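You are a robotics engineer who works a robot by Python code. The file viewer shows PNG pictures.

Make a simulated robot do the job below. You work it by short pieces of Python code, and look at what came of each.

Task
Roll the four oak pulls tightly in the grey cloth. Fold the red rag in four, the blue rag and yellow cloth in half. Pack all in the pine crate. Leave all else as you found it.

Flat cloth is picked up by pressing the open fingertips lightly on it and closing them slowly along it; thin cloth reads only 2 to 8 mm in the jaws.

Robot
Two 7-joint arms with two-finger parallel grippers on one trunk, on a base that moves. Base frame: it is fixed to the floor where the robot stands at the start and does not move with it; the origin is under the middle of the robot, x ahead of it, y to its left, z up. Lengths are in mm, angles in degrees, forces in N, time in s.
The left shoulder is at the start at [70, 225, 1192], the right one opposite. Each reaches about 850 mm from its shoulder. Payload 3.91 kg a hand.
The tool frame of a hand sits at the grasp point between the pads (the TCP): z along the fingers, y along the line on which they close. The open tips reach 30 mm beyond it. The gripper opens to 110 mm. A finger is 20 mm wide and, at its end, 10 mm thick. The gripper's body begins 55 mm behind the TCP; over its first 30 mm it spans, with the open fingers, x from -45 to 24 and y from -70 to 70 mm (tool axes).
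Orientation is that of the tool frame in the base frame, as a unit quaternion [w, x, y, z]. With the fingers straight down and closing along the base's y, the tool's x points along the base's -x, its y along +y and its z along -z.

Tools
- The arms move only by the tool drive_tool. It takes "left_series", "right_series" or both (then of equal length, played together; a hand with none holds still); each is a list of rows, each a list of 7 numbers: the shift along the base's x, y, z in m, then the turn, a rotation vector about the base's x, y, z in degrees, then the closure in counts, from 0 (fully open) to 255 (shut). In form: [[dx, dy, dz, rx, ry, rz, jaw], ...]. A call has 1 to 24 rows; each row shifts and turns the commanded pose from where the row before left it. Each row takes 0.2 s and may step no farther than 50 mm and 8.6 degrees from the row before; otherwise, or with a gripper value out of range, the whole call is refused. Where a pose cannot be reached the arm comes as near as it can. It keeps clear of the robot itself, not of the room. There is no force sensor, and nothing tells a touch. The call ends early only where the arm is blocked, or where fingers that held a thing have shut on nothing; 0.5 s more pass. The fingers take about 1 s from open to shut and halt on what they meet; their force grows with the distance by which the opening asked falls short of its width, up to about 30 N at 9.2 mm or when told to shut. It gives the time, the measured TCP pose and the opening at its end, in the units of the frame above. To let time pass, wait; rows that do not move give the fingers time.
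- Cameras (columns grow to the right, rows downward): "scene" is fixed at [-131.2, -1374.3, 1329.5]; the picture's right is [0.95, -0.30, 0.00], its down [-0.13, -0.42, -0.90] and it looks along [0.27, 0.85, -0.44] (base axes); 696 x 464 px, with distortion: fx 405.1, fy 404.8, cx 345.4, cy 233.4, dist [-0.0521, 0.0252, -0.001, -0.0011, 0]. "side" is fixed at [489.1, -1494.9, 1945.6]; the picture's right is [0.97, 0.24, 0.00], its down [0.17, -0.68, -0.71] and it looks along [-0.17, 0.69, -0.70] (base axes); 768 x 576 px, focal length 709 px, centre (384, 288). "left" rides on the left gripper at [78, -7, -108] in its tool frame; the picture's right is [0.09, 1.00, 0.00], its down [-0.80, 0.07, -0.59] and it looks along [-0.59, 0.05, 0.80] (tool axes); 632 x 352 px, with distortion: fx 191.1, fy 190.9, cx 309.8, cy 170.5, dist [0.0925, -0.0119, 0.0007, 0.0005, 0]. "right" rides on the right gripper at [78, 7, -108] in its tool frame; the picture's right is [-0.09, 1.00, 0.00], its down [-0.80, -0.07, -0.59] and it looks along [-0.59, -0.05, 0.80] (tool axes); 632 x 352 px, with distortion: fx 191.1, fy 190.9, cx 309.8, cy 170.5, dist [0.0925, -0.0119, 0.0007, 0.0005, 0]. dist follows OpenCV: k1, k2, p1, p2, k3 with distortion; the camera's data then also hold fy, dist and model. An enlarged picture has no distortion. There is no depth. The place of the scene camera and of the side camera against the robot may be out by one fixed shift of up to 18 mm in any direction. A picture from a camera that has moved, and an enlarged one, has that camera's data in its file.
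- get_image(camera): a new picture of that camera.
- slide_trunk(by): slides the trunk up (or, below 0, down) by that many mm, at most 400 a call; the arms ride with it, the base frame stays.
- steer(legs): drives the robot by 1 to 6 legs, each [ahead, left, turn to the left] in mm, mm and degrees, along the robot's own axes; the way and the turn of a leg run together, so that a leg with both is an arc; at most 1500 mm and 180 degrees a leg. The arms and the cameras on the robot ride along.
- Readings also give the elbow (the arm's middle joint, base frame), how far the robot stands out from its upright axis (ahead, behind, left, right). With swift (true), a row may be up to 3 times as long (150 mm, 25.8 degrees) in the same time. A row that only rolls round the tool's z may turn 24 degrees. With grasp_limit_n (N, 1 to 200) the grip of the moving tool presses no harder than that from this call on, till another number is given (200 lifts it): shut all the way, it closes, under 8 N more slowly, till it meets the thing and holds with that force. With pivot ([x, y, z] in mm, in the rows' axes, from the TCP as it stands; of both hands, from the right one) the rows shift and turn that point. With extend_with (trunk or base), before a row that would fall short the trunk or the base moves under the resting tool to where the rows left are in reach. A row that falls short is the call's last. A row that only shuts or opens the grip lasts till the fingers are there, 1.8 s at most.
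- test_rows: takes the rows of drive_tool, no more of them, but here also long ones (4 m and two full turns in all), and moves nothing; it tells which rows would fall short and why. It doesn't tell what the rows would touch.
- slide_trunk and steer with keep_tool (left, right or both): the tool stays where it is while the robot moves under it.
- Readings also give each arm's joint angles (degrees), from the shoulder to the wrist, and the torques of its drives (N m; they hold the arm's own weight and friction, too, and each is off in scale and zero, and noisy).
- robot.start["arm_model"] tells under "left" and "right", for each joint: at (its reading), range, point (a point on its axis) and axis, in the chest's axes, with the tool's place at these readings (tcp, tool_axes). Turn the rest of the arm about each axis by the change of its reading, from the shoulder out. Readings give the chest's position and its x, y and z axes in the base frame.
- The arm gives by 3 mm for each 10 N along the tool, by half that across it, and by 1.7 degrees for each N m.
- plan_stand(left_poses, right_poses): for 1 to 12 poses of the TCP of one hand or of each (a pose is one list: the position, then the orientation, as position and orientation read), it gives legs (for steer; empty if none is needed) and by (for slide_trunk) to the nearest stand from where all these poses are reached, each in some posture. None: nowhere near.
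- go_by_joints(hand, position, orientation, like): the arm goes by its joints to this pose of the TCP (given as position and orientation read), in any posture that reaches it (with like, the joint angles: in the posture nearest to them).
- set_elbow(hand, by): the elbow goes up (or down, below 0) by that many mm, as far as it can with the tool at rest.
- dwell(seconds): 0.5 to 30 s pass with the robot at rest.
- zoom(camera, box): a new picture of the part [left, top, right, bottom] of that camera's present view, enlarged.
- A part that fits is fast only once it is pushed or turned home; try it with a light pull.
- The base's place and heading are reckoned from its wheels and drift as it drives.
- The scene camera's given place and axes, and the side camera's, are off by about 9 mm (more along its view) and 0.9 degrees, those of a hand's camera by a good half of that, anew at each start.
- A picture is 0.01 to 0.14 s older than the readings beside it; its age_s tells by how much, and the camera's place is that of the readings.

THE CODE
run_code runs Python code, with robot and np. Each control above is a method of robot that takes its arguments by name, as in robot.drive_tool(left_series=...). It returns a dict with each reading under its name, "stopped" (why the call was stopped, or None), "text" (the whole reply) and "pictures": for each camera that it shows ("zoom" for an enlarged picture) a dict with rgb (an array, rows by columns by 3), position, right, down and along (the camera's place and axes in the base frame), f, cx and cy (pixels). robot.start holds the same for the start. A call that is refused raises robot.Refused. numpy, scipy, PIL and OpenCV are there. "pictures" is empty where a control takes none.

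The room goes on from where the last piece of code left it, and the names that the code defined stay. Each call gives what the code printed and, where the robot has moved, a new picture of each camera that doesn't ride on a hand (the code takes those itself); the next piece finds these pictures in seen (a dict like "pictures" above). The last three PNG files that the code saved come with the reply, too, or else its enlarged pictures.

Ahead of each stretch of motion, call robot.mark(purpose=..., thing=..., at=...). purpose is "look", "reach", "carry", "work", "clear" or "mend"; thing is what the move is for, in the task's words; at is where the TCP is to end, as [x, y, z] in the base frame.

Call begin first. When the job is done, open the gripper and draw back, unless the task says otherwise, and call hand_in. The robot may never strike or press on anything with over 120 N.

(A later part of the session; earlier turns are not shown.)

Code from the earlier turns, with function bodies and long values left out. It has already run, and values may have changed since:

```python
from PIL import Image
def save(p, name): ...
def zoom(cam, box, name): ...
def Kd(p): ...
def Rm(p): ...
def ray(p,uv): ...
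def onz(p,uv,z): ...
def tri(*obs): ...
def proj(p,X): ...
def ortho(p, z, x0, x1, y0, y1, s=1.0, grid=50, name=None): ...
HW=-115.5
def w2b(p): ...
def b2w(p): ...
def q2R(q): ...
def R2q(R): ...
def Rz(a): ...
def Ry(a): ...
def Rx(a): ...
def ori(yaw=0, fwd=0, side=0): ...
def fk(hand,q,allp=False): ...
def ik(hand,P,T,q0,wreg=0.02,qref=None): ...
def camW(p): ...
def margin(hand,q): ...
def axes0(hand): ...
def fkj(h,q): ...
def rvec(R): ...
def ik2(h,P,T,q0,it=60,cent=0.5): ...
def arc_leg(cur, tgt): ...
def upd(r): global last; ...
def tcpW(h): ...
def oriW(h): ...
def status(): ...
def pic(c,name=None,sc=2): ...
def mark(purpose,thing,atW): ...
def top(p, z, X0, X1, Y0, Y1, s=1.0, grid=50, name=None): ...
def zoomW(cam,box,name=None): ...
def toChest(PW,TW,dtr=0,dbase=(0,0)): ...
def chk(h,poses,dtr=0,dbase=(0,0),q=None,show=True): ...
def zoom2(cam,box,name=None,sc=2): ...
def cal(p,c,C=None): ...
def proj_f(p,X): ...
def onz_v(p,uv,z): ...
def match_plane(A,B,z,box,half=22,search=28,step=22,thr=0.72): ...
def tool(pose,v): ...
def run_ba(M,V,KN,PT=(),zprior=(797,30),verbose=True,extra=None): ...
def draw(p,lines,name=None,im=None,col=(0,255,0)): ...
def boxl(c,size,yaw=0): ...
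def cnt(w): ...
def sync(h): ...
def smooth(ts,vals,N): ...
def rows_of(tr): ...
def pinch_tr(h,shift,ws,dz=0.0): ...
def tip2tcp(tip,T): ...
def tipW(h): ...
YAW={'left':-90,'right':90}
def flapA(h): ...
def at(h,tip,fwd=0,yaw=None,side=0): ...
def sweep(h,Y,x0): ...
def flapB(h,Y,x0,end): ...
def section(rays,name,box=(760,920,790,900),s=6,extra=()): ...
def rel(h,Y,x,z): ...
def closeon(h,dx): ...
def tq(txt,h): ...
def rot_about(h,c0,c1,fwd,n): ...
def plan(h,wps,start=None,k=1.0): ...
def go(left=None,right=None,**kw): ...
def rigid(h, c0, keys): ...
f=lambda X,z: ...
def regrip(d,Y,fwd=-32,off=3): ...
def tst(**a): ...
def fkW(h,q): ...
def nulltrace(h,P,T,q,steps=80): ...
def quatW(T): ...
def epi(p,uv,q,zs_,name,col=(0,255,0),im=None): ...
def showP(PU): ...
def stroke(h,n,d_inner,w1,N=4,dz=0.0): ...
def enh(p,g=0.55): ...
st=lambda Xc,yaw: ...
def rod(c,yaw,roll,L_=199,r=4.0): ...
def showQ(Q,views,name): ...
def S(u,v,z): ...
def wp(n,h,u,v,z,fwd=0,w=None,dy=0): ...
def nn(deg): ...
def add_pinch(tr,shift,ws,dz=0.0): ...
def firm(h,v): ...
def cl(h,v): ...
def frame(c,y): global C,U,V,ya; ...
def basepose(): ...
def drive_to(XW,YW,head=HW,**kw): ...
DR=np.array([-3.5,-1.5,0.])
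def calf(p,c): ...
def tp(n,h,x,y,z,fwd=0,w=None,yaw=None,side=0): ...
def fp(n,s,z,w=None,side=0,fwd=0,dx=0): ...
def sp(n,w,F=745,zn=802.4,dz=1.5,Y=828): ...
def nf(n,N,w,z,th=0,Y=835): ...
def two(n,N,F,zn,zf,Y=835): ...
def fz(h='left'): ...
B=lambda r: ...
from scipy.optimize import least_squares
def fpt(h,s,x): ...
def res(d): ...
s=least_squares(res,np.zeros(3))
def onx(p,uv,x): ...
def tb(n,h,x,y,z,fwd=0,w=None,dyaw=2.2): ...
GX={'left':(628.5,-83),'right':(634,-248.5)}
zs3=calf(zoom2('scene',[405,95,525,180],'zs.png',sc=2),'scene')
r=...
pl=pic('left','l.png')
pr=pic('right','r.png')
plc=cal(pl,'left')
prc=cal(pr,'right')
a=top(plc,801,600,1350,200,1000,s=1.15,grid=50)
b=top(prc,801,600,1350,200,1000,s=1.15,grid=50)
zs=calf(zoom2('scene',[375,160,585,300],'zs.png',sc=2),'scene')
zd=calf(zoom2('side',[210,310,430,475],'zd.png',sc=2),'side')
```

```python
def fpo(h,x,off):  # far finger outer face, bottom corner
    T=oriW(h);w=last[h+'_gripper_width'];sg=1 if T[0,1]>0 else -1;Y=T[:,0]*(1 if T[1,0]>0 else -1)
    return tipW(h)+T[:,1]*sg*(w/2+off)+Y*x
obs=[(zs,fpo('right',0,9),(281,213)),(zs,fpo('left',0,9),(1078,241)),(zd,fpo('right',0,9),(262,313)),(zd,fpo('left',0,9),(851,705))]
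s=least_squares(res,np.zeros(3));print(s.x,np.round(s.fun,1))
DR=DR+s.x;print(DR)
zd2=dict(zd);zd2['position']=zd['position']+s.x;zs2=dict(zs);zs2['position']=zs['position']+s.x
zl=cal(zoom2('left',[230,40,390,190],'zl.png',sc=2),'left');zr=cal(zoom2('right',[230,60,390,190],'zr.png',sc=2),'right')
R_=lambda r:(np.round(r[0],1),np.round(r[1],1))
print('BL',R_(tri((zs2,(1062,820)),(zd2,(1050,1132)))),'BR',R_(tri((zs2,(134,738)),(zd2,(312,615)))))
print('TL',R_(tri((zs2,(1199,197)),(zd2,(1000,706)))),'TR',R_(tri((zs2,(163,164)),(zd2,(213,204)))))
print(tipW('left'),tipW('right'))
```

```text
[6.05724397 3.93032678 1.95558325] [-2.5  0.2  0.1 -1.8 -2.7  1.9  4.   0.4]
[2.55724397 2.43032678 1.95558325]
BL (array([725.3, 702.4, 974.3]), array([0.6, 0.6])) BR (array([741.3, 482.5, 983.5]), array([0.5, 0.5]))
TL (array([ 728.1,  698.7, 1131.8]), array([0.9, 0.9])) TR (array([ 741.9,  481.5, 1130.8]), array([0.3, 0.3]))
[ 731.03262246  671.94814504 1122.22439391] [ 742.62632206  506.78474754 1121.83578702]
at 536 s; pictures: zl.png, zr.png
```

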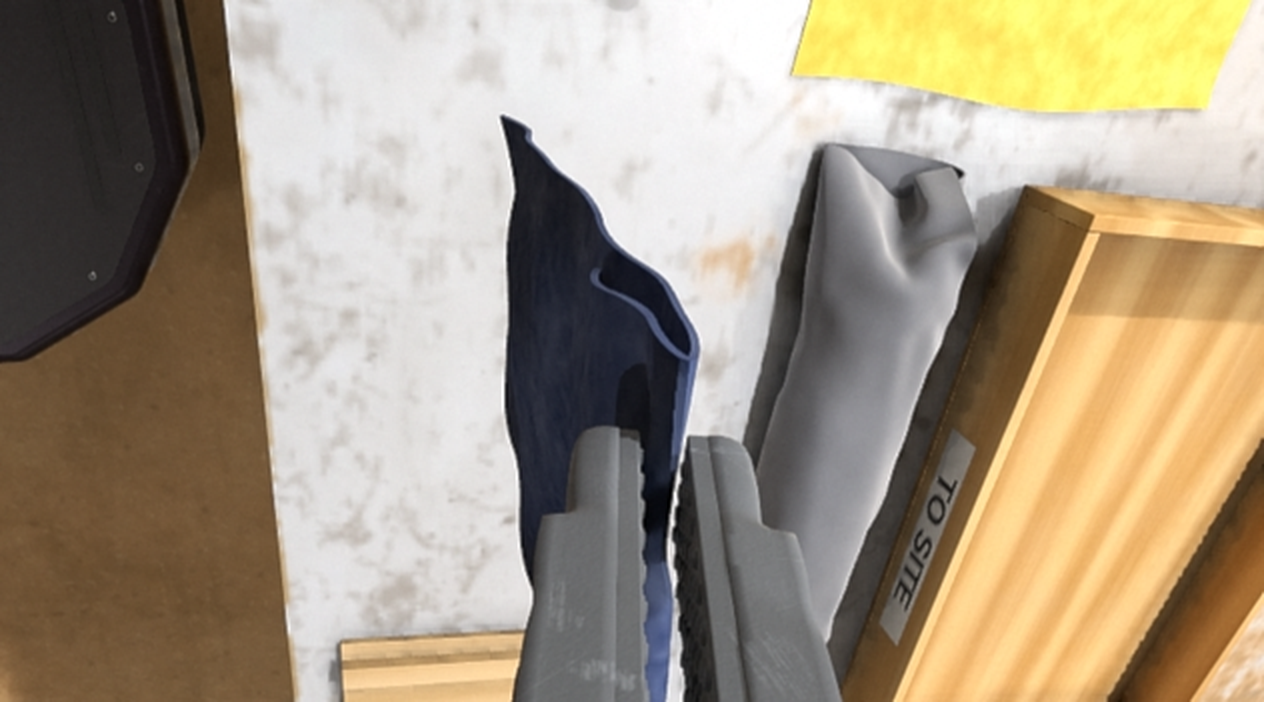

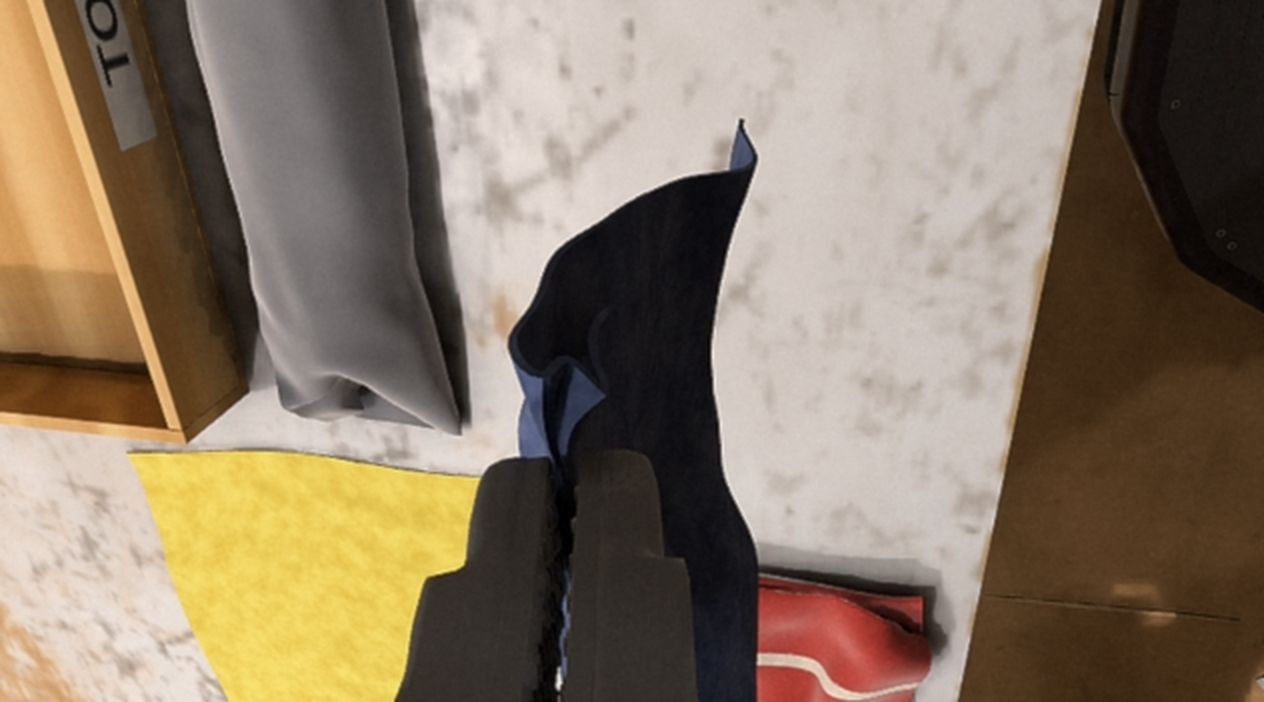

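```python
def duo(n,x,y,z,fwd=0,w=None,sep=165.3,yaw=1.2,dx=(0,0)):
    c=np.array([x,y,z],float);v=nn(yaw+90);u=nn(yaw);out={}
    for h,sg,d in(('left',1,dx[0]),('right',-1,dx[1])):
        T=Rz(yaw)@ori(YAW[h],fwd,0);out[h]=(n,tip2tcp(c+v*sg*sep/2+u*d,T),T,w)
    return out
def go2(*ws,**kw): return go(left=[w['left'] for w in ws],right=[w['right'] for w in ws],**kw)
def tst2(*ws): return tst(left=[w['left'] for w in ws],right=[w['right'] for w in ws])
P1=[duo(5,830,566,1012,12,yaw=2),duo(3,876,560,962,12),duo(2,850,560,927,8),duo(3,792,560,873,2),duo(3,746,560,842,-6),duo(2,736,560,834,-10)]
print(tst2(*P1))
mark('carry','blue rag',[712,560,836])
go2(*P1,duo(1,742,560,825,-10),duo(2,755,560,813,-8),duo(1,757,560,807,-3),duo(4,714,560,806,0))
ps=calf(pic('scene'),'scene');z=zoom2('scene',[370,320,560,446],'z.png',sc=2)
pl=pic('left','l.png');pr=pic('right','r.png')
```

```text
every row is in reach
left t 542.3 [712.8 642.  836.7] off [ 0.6 -0.6  0.7] rot [ 0.1  0.1 -0.2] w 6.8 q [80, 13, -123, 85, -54, -7, 69] tq [16.31, -0.47, 7.67, 0.87, -0.25, -0.02, 0.03]
right t 542.3 [714.9 476.8 836. ] off [-0.9 -0.6  0. ] rot [0.2 0.2 0.1] w 3.2 q [80, 23, -124, 92, -52, -10, 71] tq [21.19, 0.19, 5.81, 1.08, -0.36, 0.11, -0.1]
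at 542 s; pictures: scene, side, z.png, l.png, r.png
```

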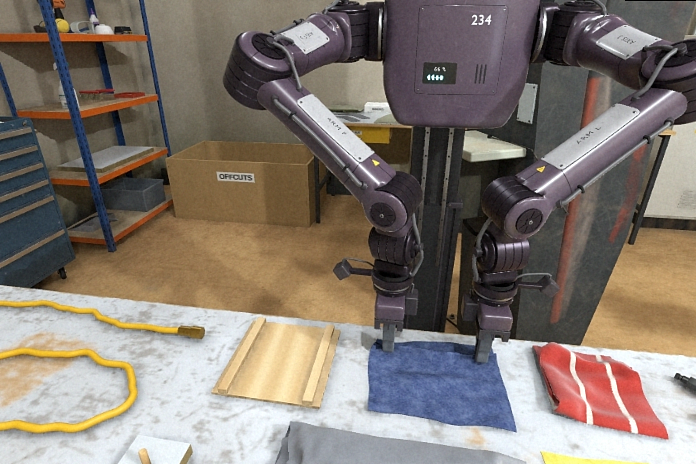

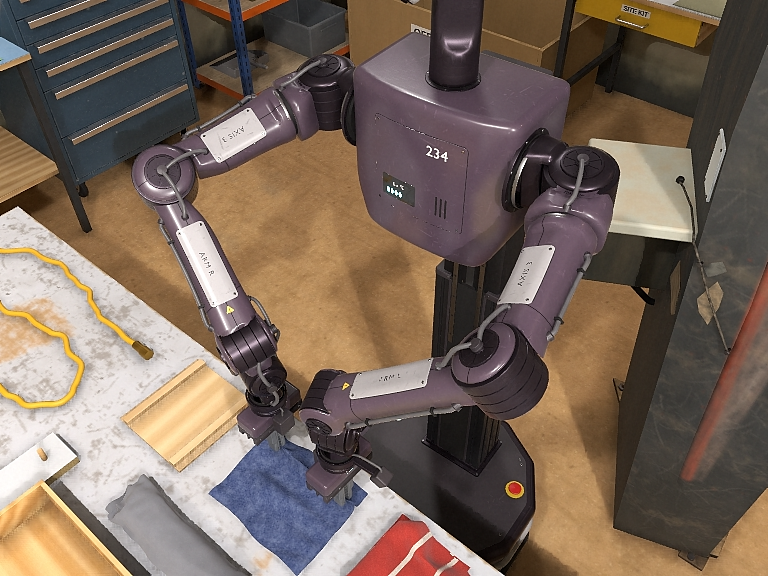

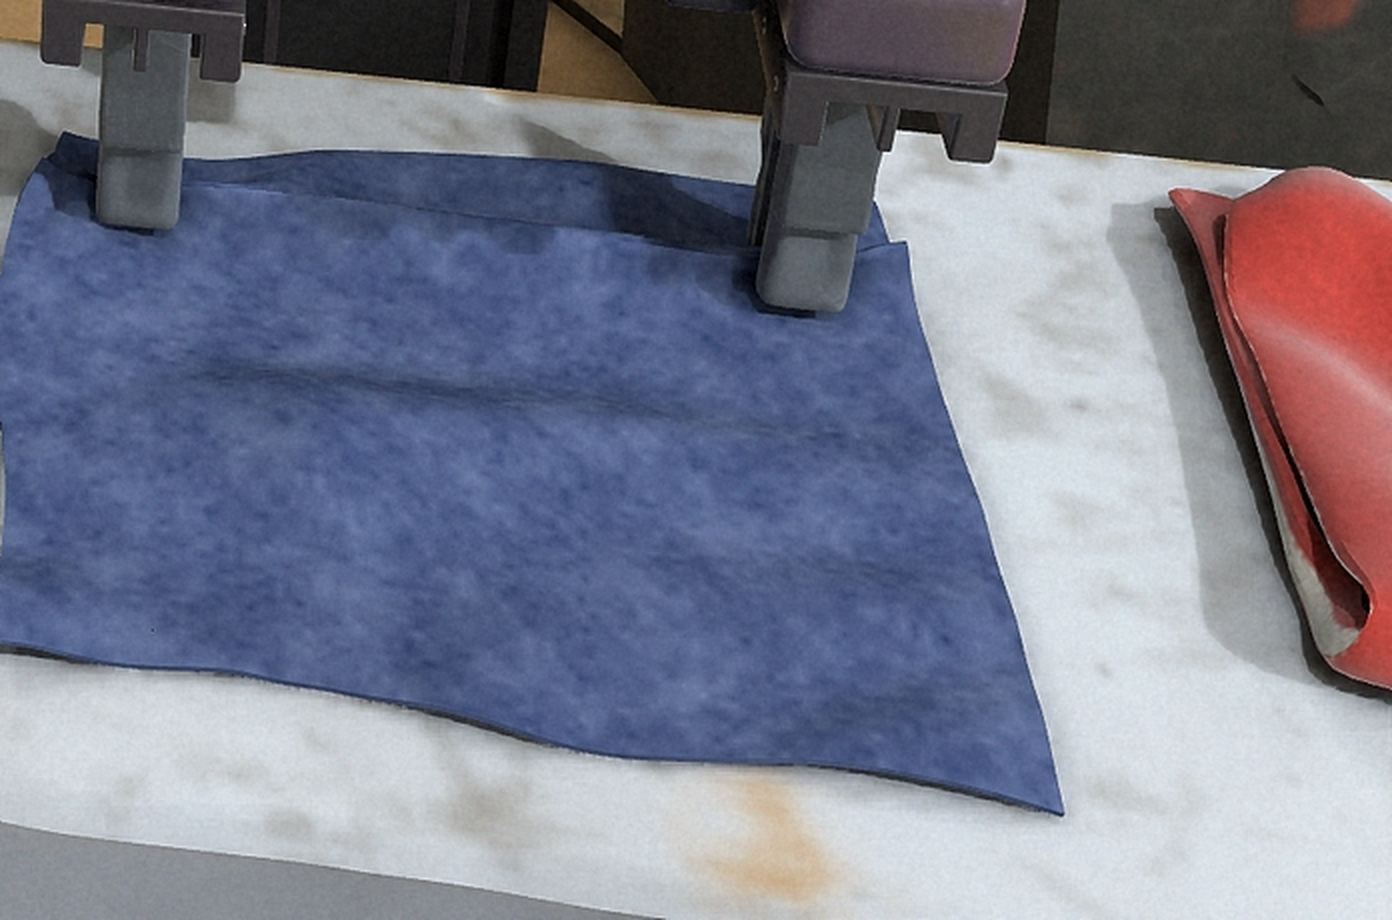

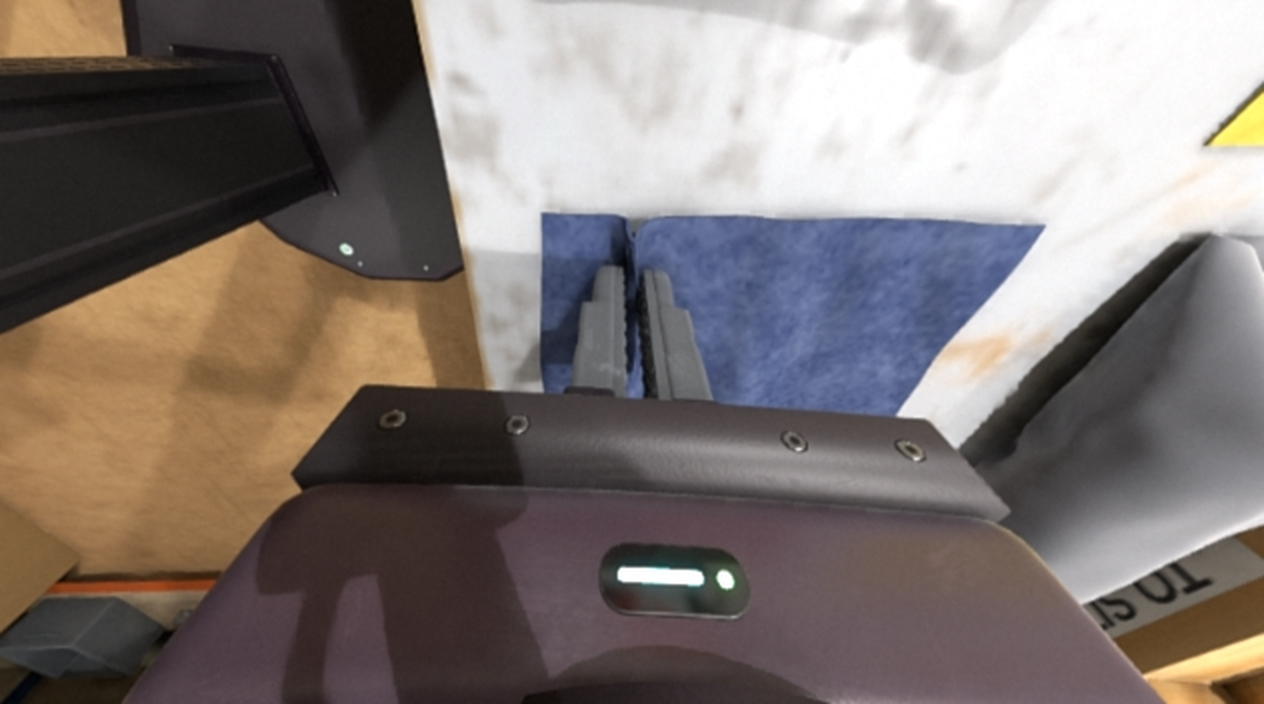

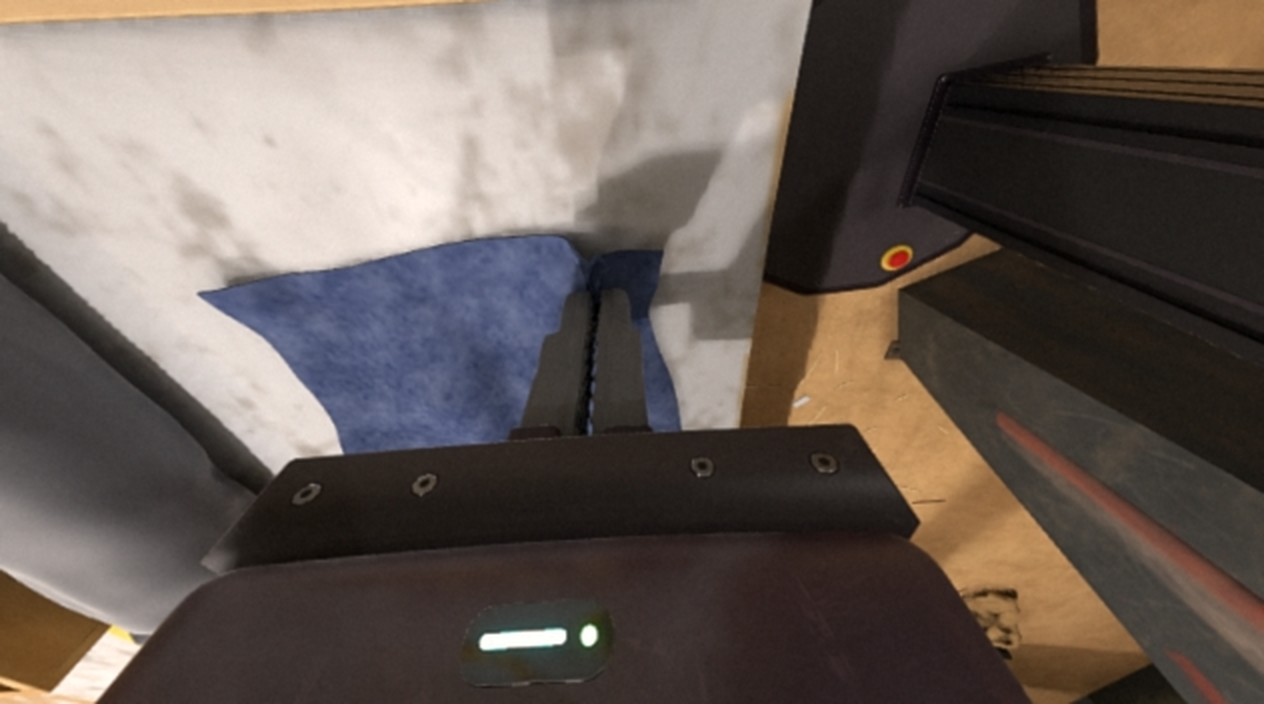

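```python
mark('work','blue rag',[754,560,848])
go2(duo(2,713,560,801.0,0),duo(1,710,560,801.0,0,12),duo(3,703,560,801.0,0,28),duo(1,703,560,801.0,0,28),duo(2,706,560,818,0,32),duo(4,754,560,820,0,38))
pl=cal(pic('left'),'left');pr=cal(pic('right'),'right');pd=calf(zoom2('side',[190,420,390,576]),'side');ps=calf(zoom2('scene',[355,320,545,446]),'scene')
a=top(pl,802.5,640,890,560,700,s=4,grid=10);b=top(pr,802.5,640,890,420,560,s=4,grid=10)
Image.fromarray(np.hstack([a,b])).save('t.png')
top(ps,802.5,640,890,420,700,s=4,grid=10,name='t2.png');top(pd,802.5,640,890,420,700,s=4,grid=10,name='t3.png');
```

```text
left t 545.3 [752.7 642.1 850.5] off [ 0.4 -0.5  0.5] rot [ 0.1  0.1 -0.2] w 36.8 q [81, 11, -121, 78, -56, -3, 65] tq [18.36, 0.31, 8.07, 0.2, 0.04, -0.17, 0.09]
right t 545.3 [755.4 476.9 849.9] off [-0.3 -0.5 -0.1] rot [ 0.  -0.1  0.2] w 36.8 q [82, 22, -122, 86, -54, -6, 67] tq [22.99, 0.91, 6.34, 0.71, 0.04, 0.04, -0.04]
at 545 s; pictures: scene, side, t.png, t2.png, t3.png
```

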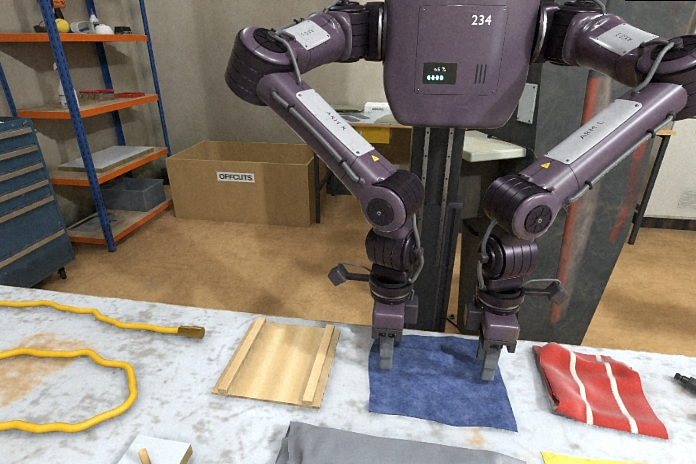

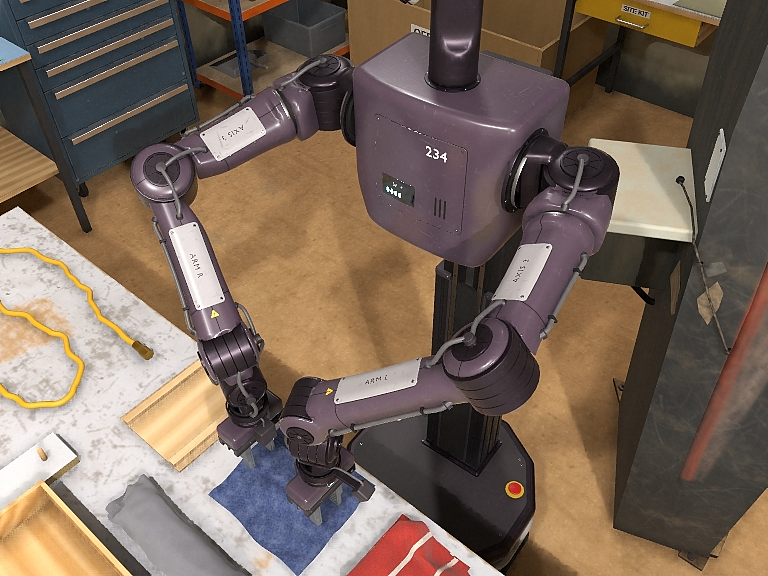

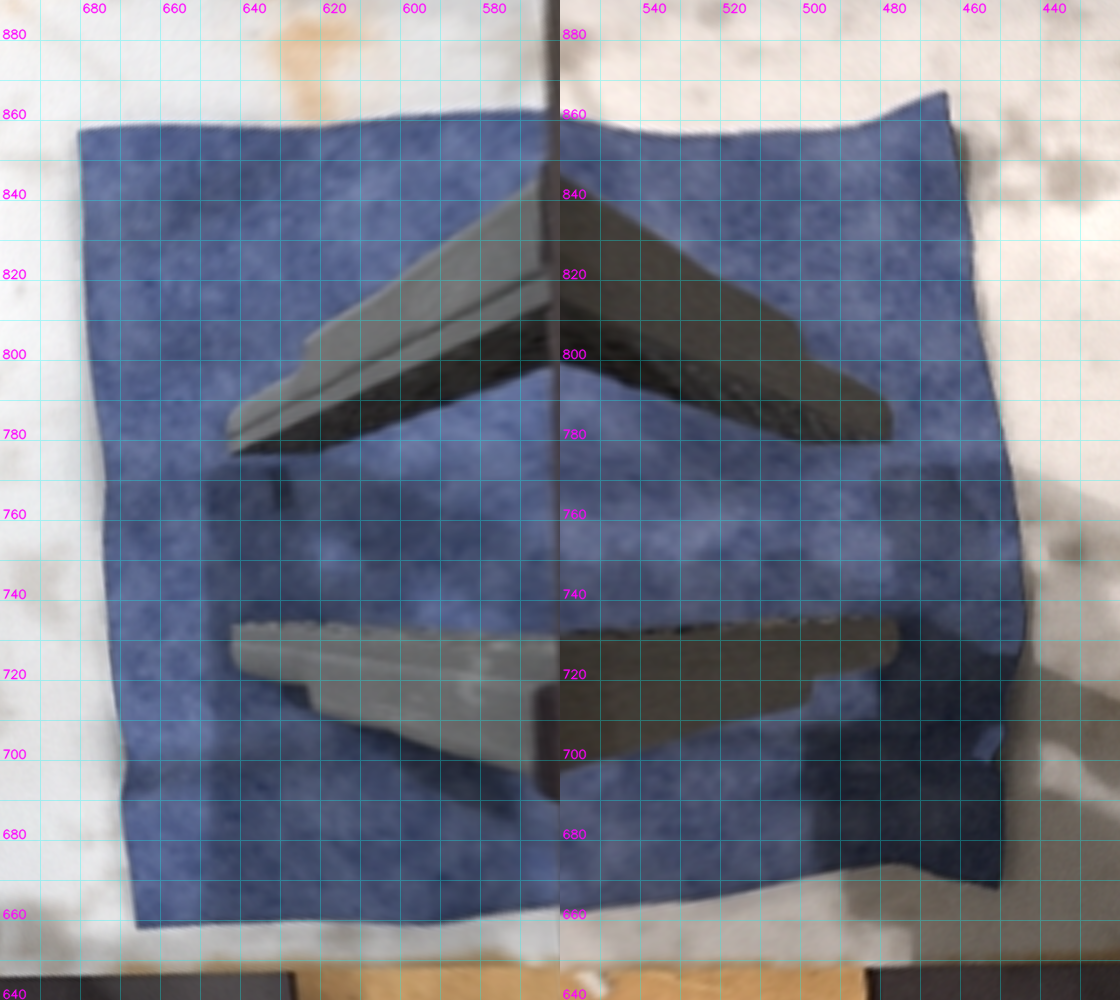

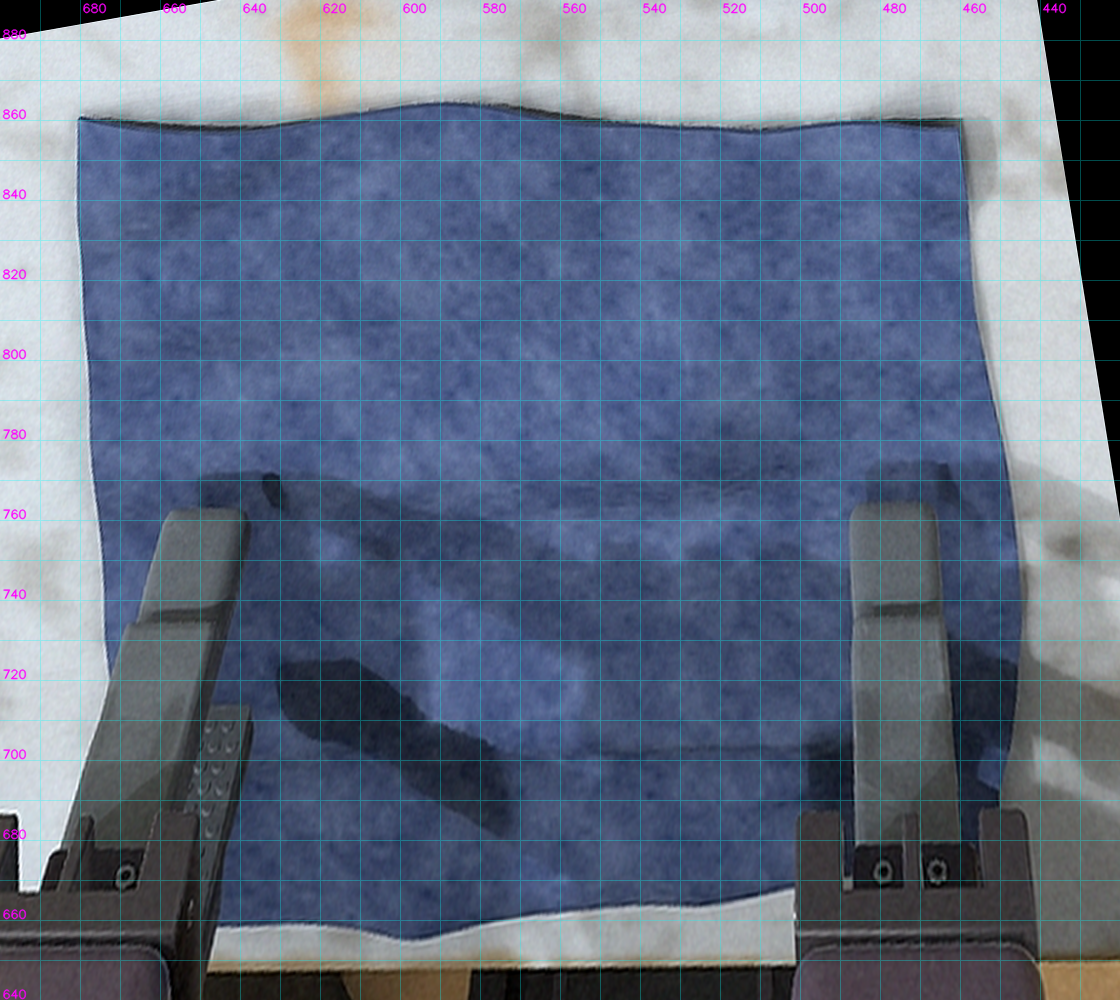

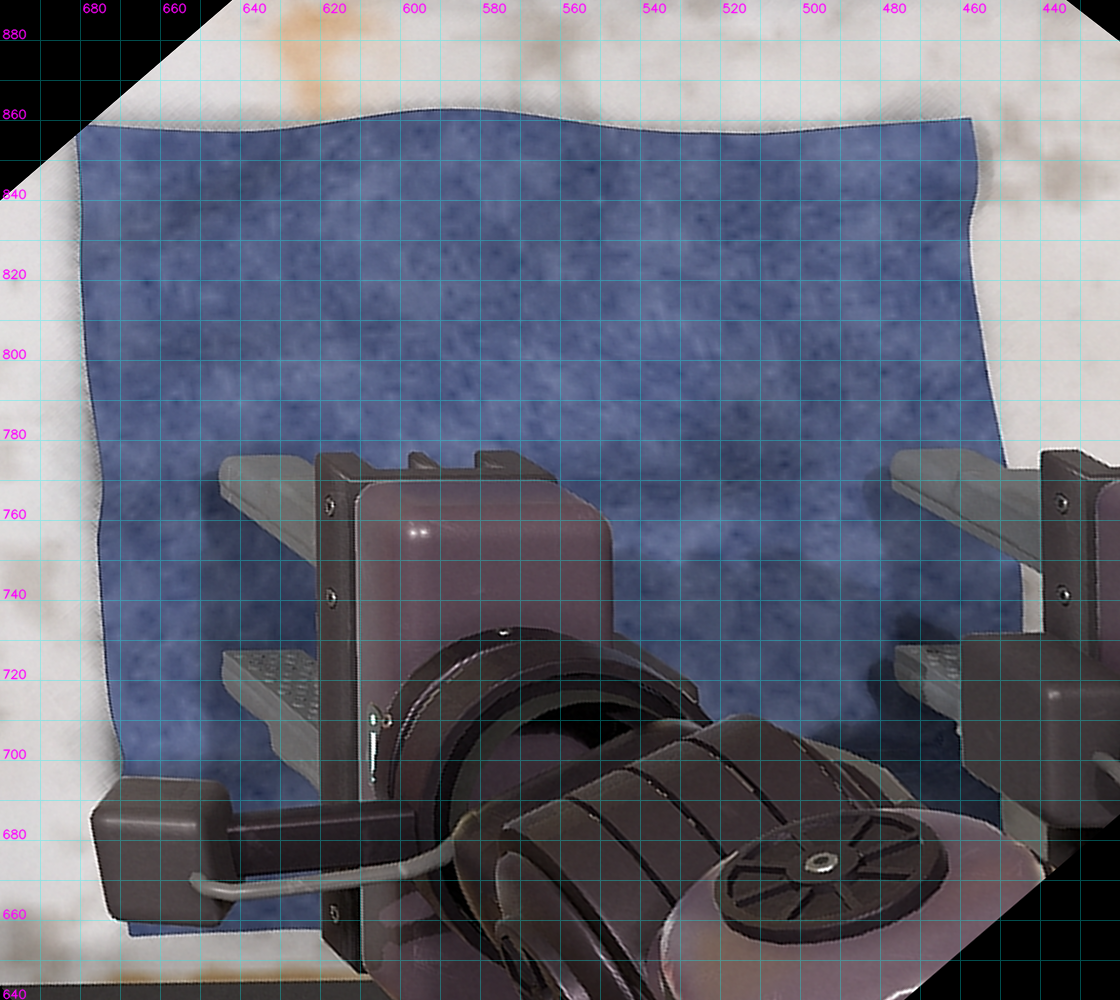

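```python
mark('reach','blue rag',[760,561.5,832])
D=lambda n,x,z,fwd=0,w=None,y=562: duo(n,x,y,z,fwd,w,sep=163.5,yaw=1.2)
go2(D(2,760.3,807,0,40),D(2,760.3,799.9,0,40),D(1,760.3,799.9,0,40),D(7,760.3,799.9,0,5),D(1,760.3,799.9,0,0.4),D(2,760.3,799.9,0,0.4))
zl=cal(zoom2('left',[200,20,500,200],'zl.png',sc=2),'left');zr=cal(zoom2('right',[120,20,420,200],'zr.png',sc=2),'right')
pl=cal(pic('left'),'left');pr=cal(pic('right'),'right')
a=top(pl,802.5,640,890,560,700,s=4,grid=10);b=top(pr,802.5,640,890,420,560,s=4,grid=10)
Image.fromarray(np.hstack([a,b])).save('t.png');print(tipW('left'),tipW('right'))
```

```text
left t 560.3 [759.2 643.  831.6] off [ 0.6 -0.8  1.7] rot [-0.1 -0.2 -0.3] w 2.8 q [79, 10, -123, 74, -53, -2, 64] tq [15.87, 0.5, 6.97, -0.81, -0.08, -0.18, 0.09]
right t 560.3 [761.9 480.1 831.8] off [-0.1 -0.2  1.9] rot [-0.   0.  -0.2] w 2.4 q [80, 20, -124, 82, -52, -4, 66] tq [20.46, 0.49, 5.0, 0.15, -0.11, -0.02, -0.03]
[759.28301765 642.92603326 801.60030003] [761.93945983 480.09135543 801.8       ]
at 560 s; pictures: scene, side, zl.png, zr.png, t.png
```

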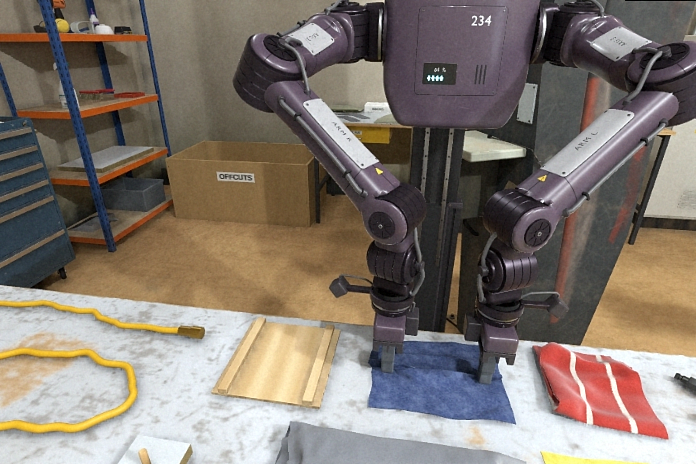

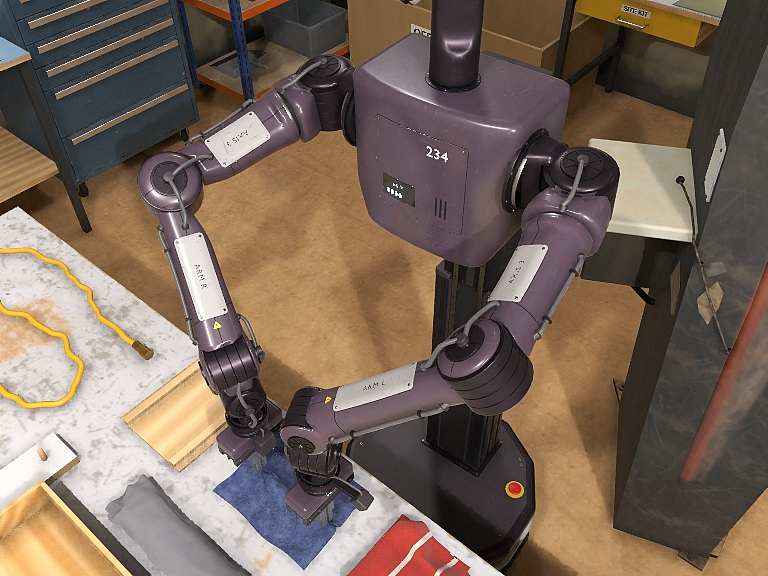

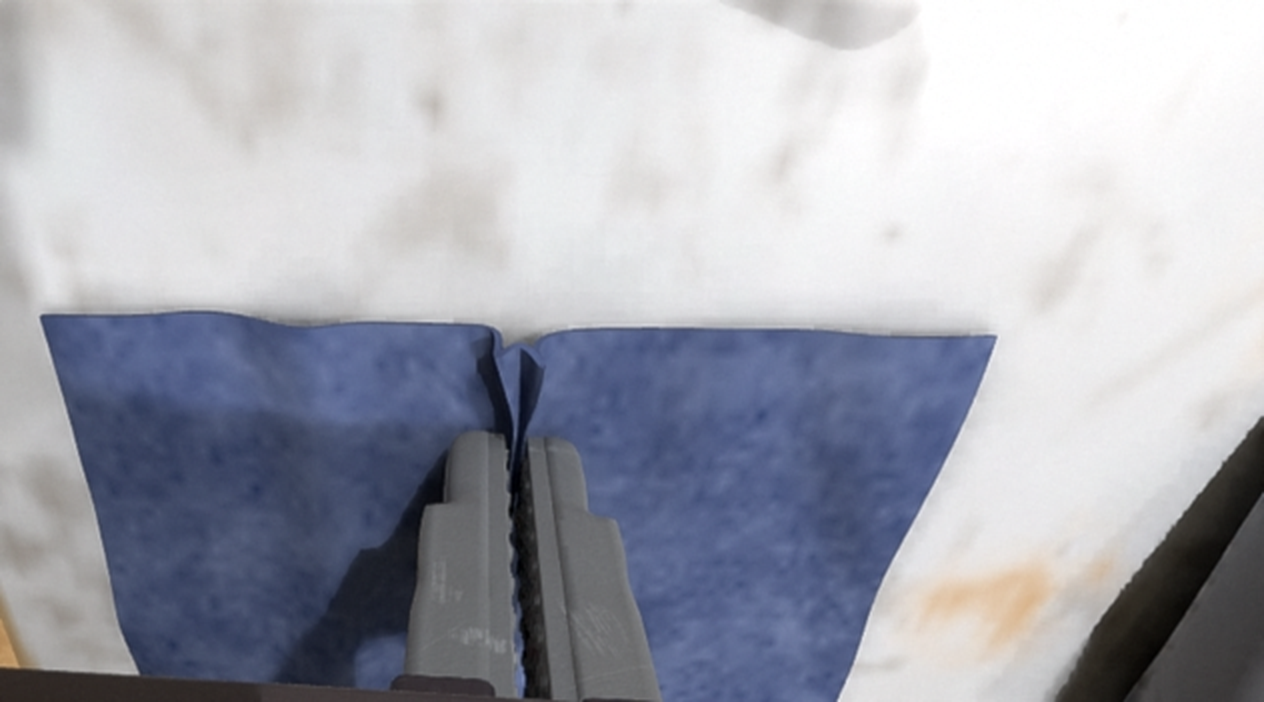

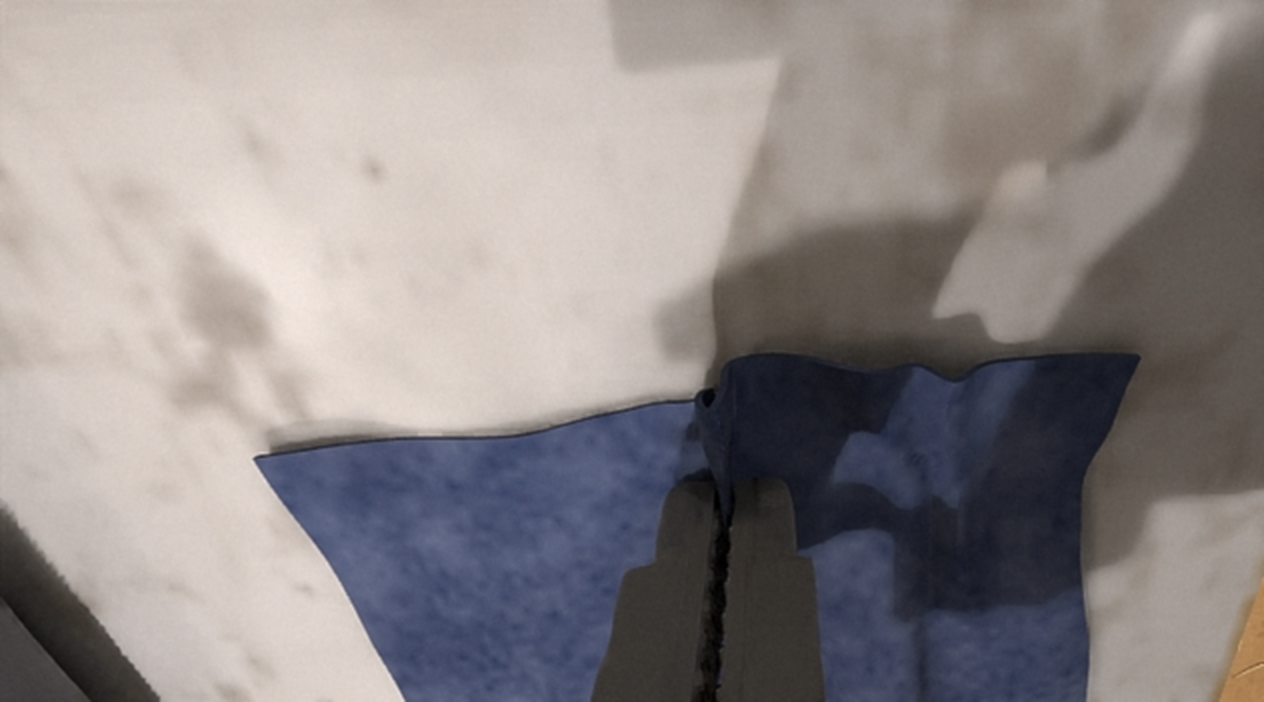

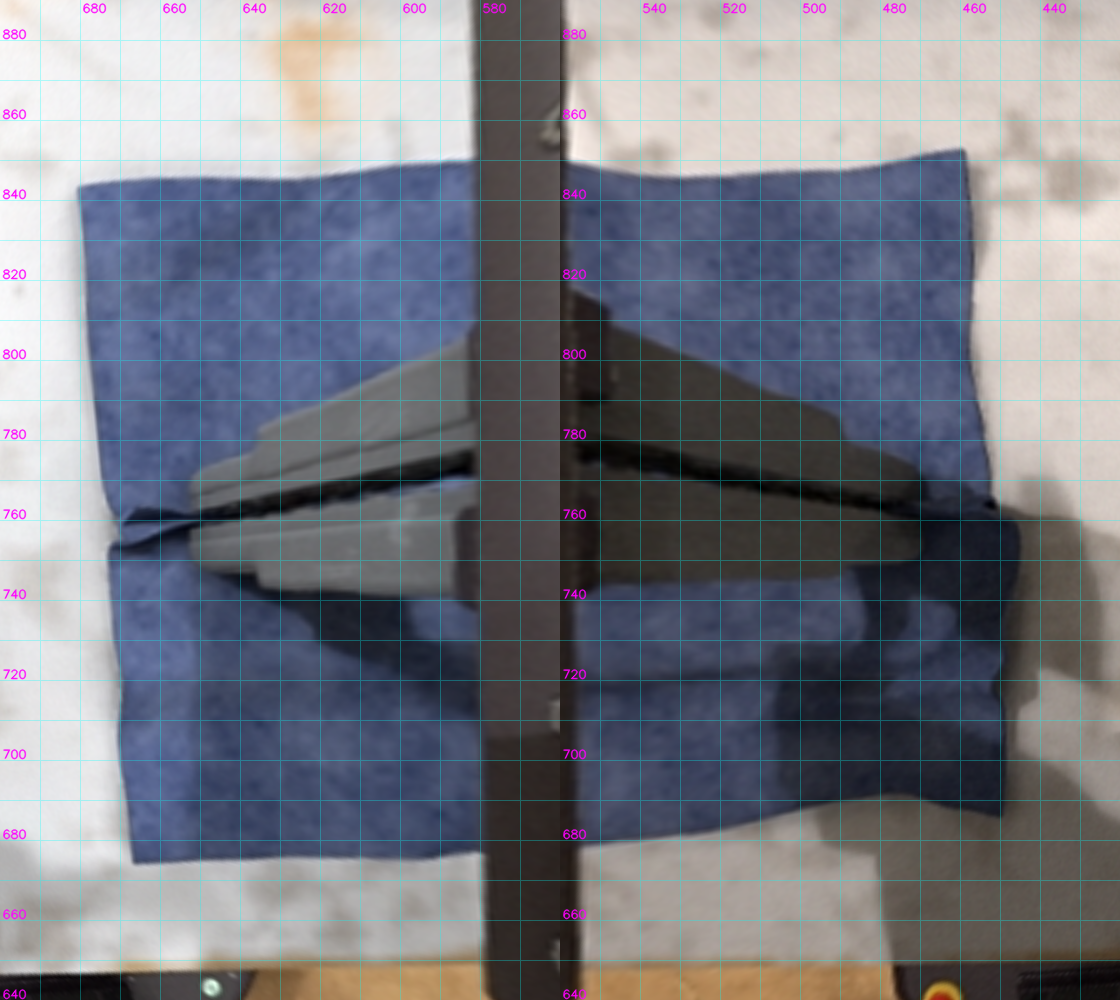

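```python
mark('work','blue rag',[775,562,935])
go2(D(2,760.3,815),D(5,765,900),D(2,772,906))
z=zoom2('scene',[355,270,545,396],'z.png',sc=2)
zl=cal(zoom2('left',[220,40,420,200],'zl.png',sc=2),'left');zr=cal(zoom2('right',[200,40,400,200],'zr.png',sc=2),'right')
```

```text
left t 562.4 [770.2 643.1 936.4] off [-0.1 -0.6  0.4] rot [-0.1 -0.1 -0.3] w 2.8 q [91, 15, -117, 86, -63, 2, 68] tq [18.32, 0.05, 8.12, -0.89, -0.13, -0.14, 0.07]
right t 562.4 [773.2 479.9 936.4] off [-0.5 -0.3  0.4] rot [-0.   0.1 -0.2] w 2.4 q [92, 25, -118, 93, -62, 0, 71] tq [23.4, 0.19, 7.12, -0.24, -0.07, 0.01, -0.03]
at 564 s; pictures: scene, side, z.png, zl.png, zr.png
```

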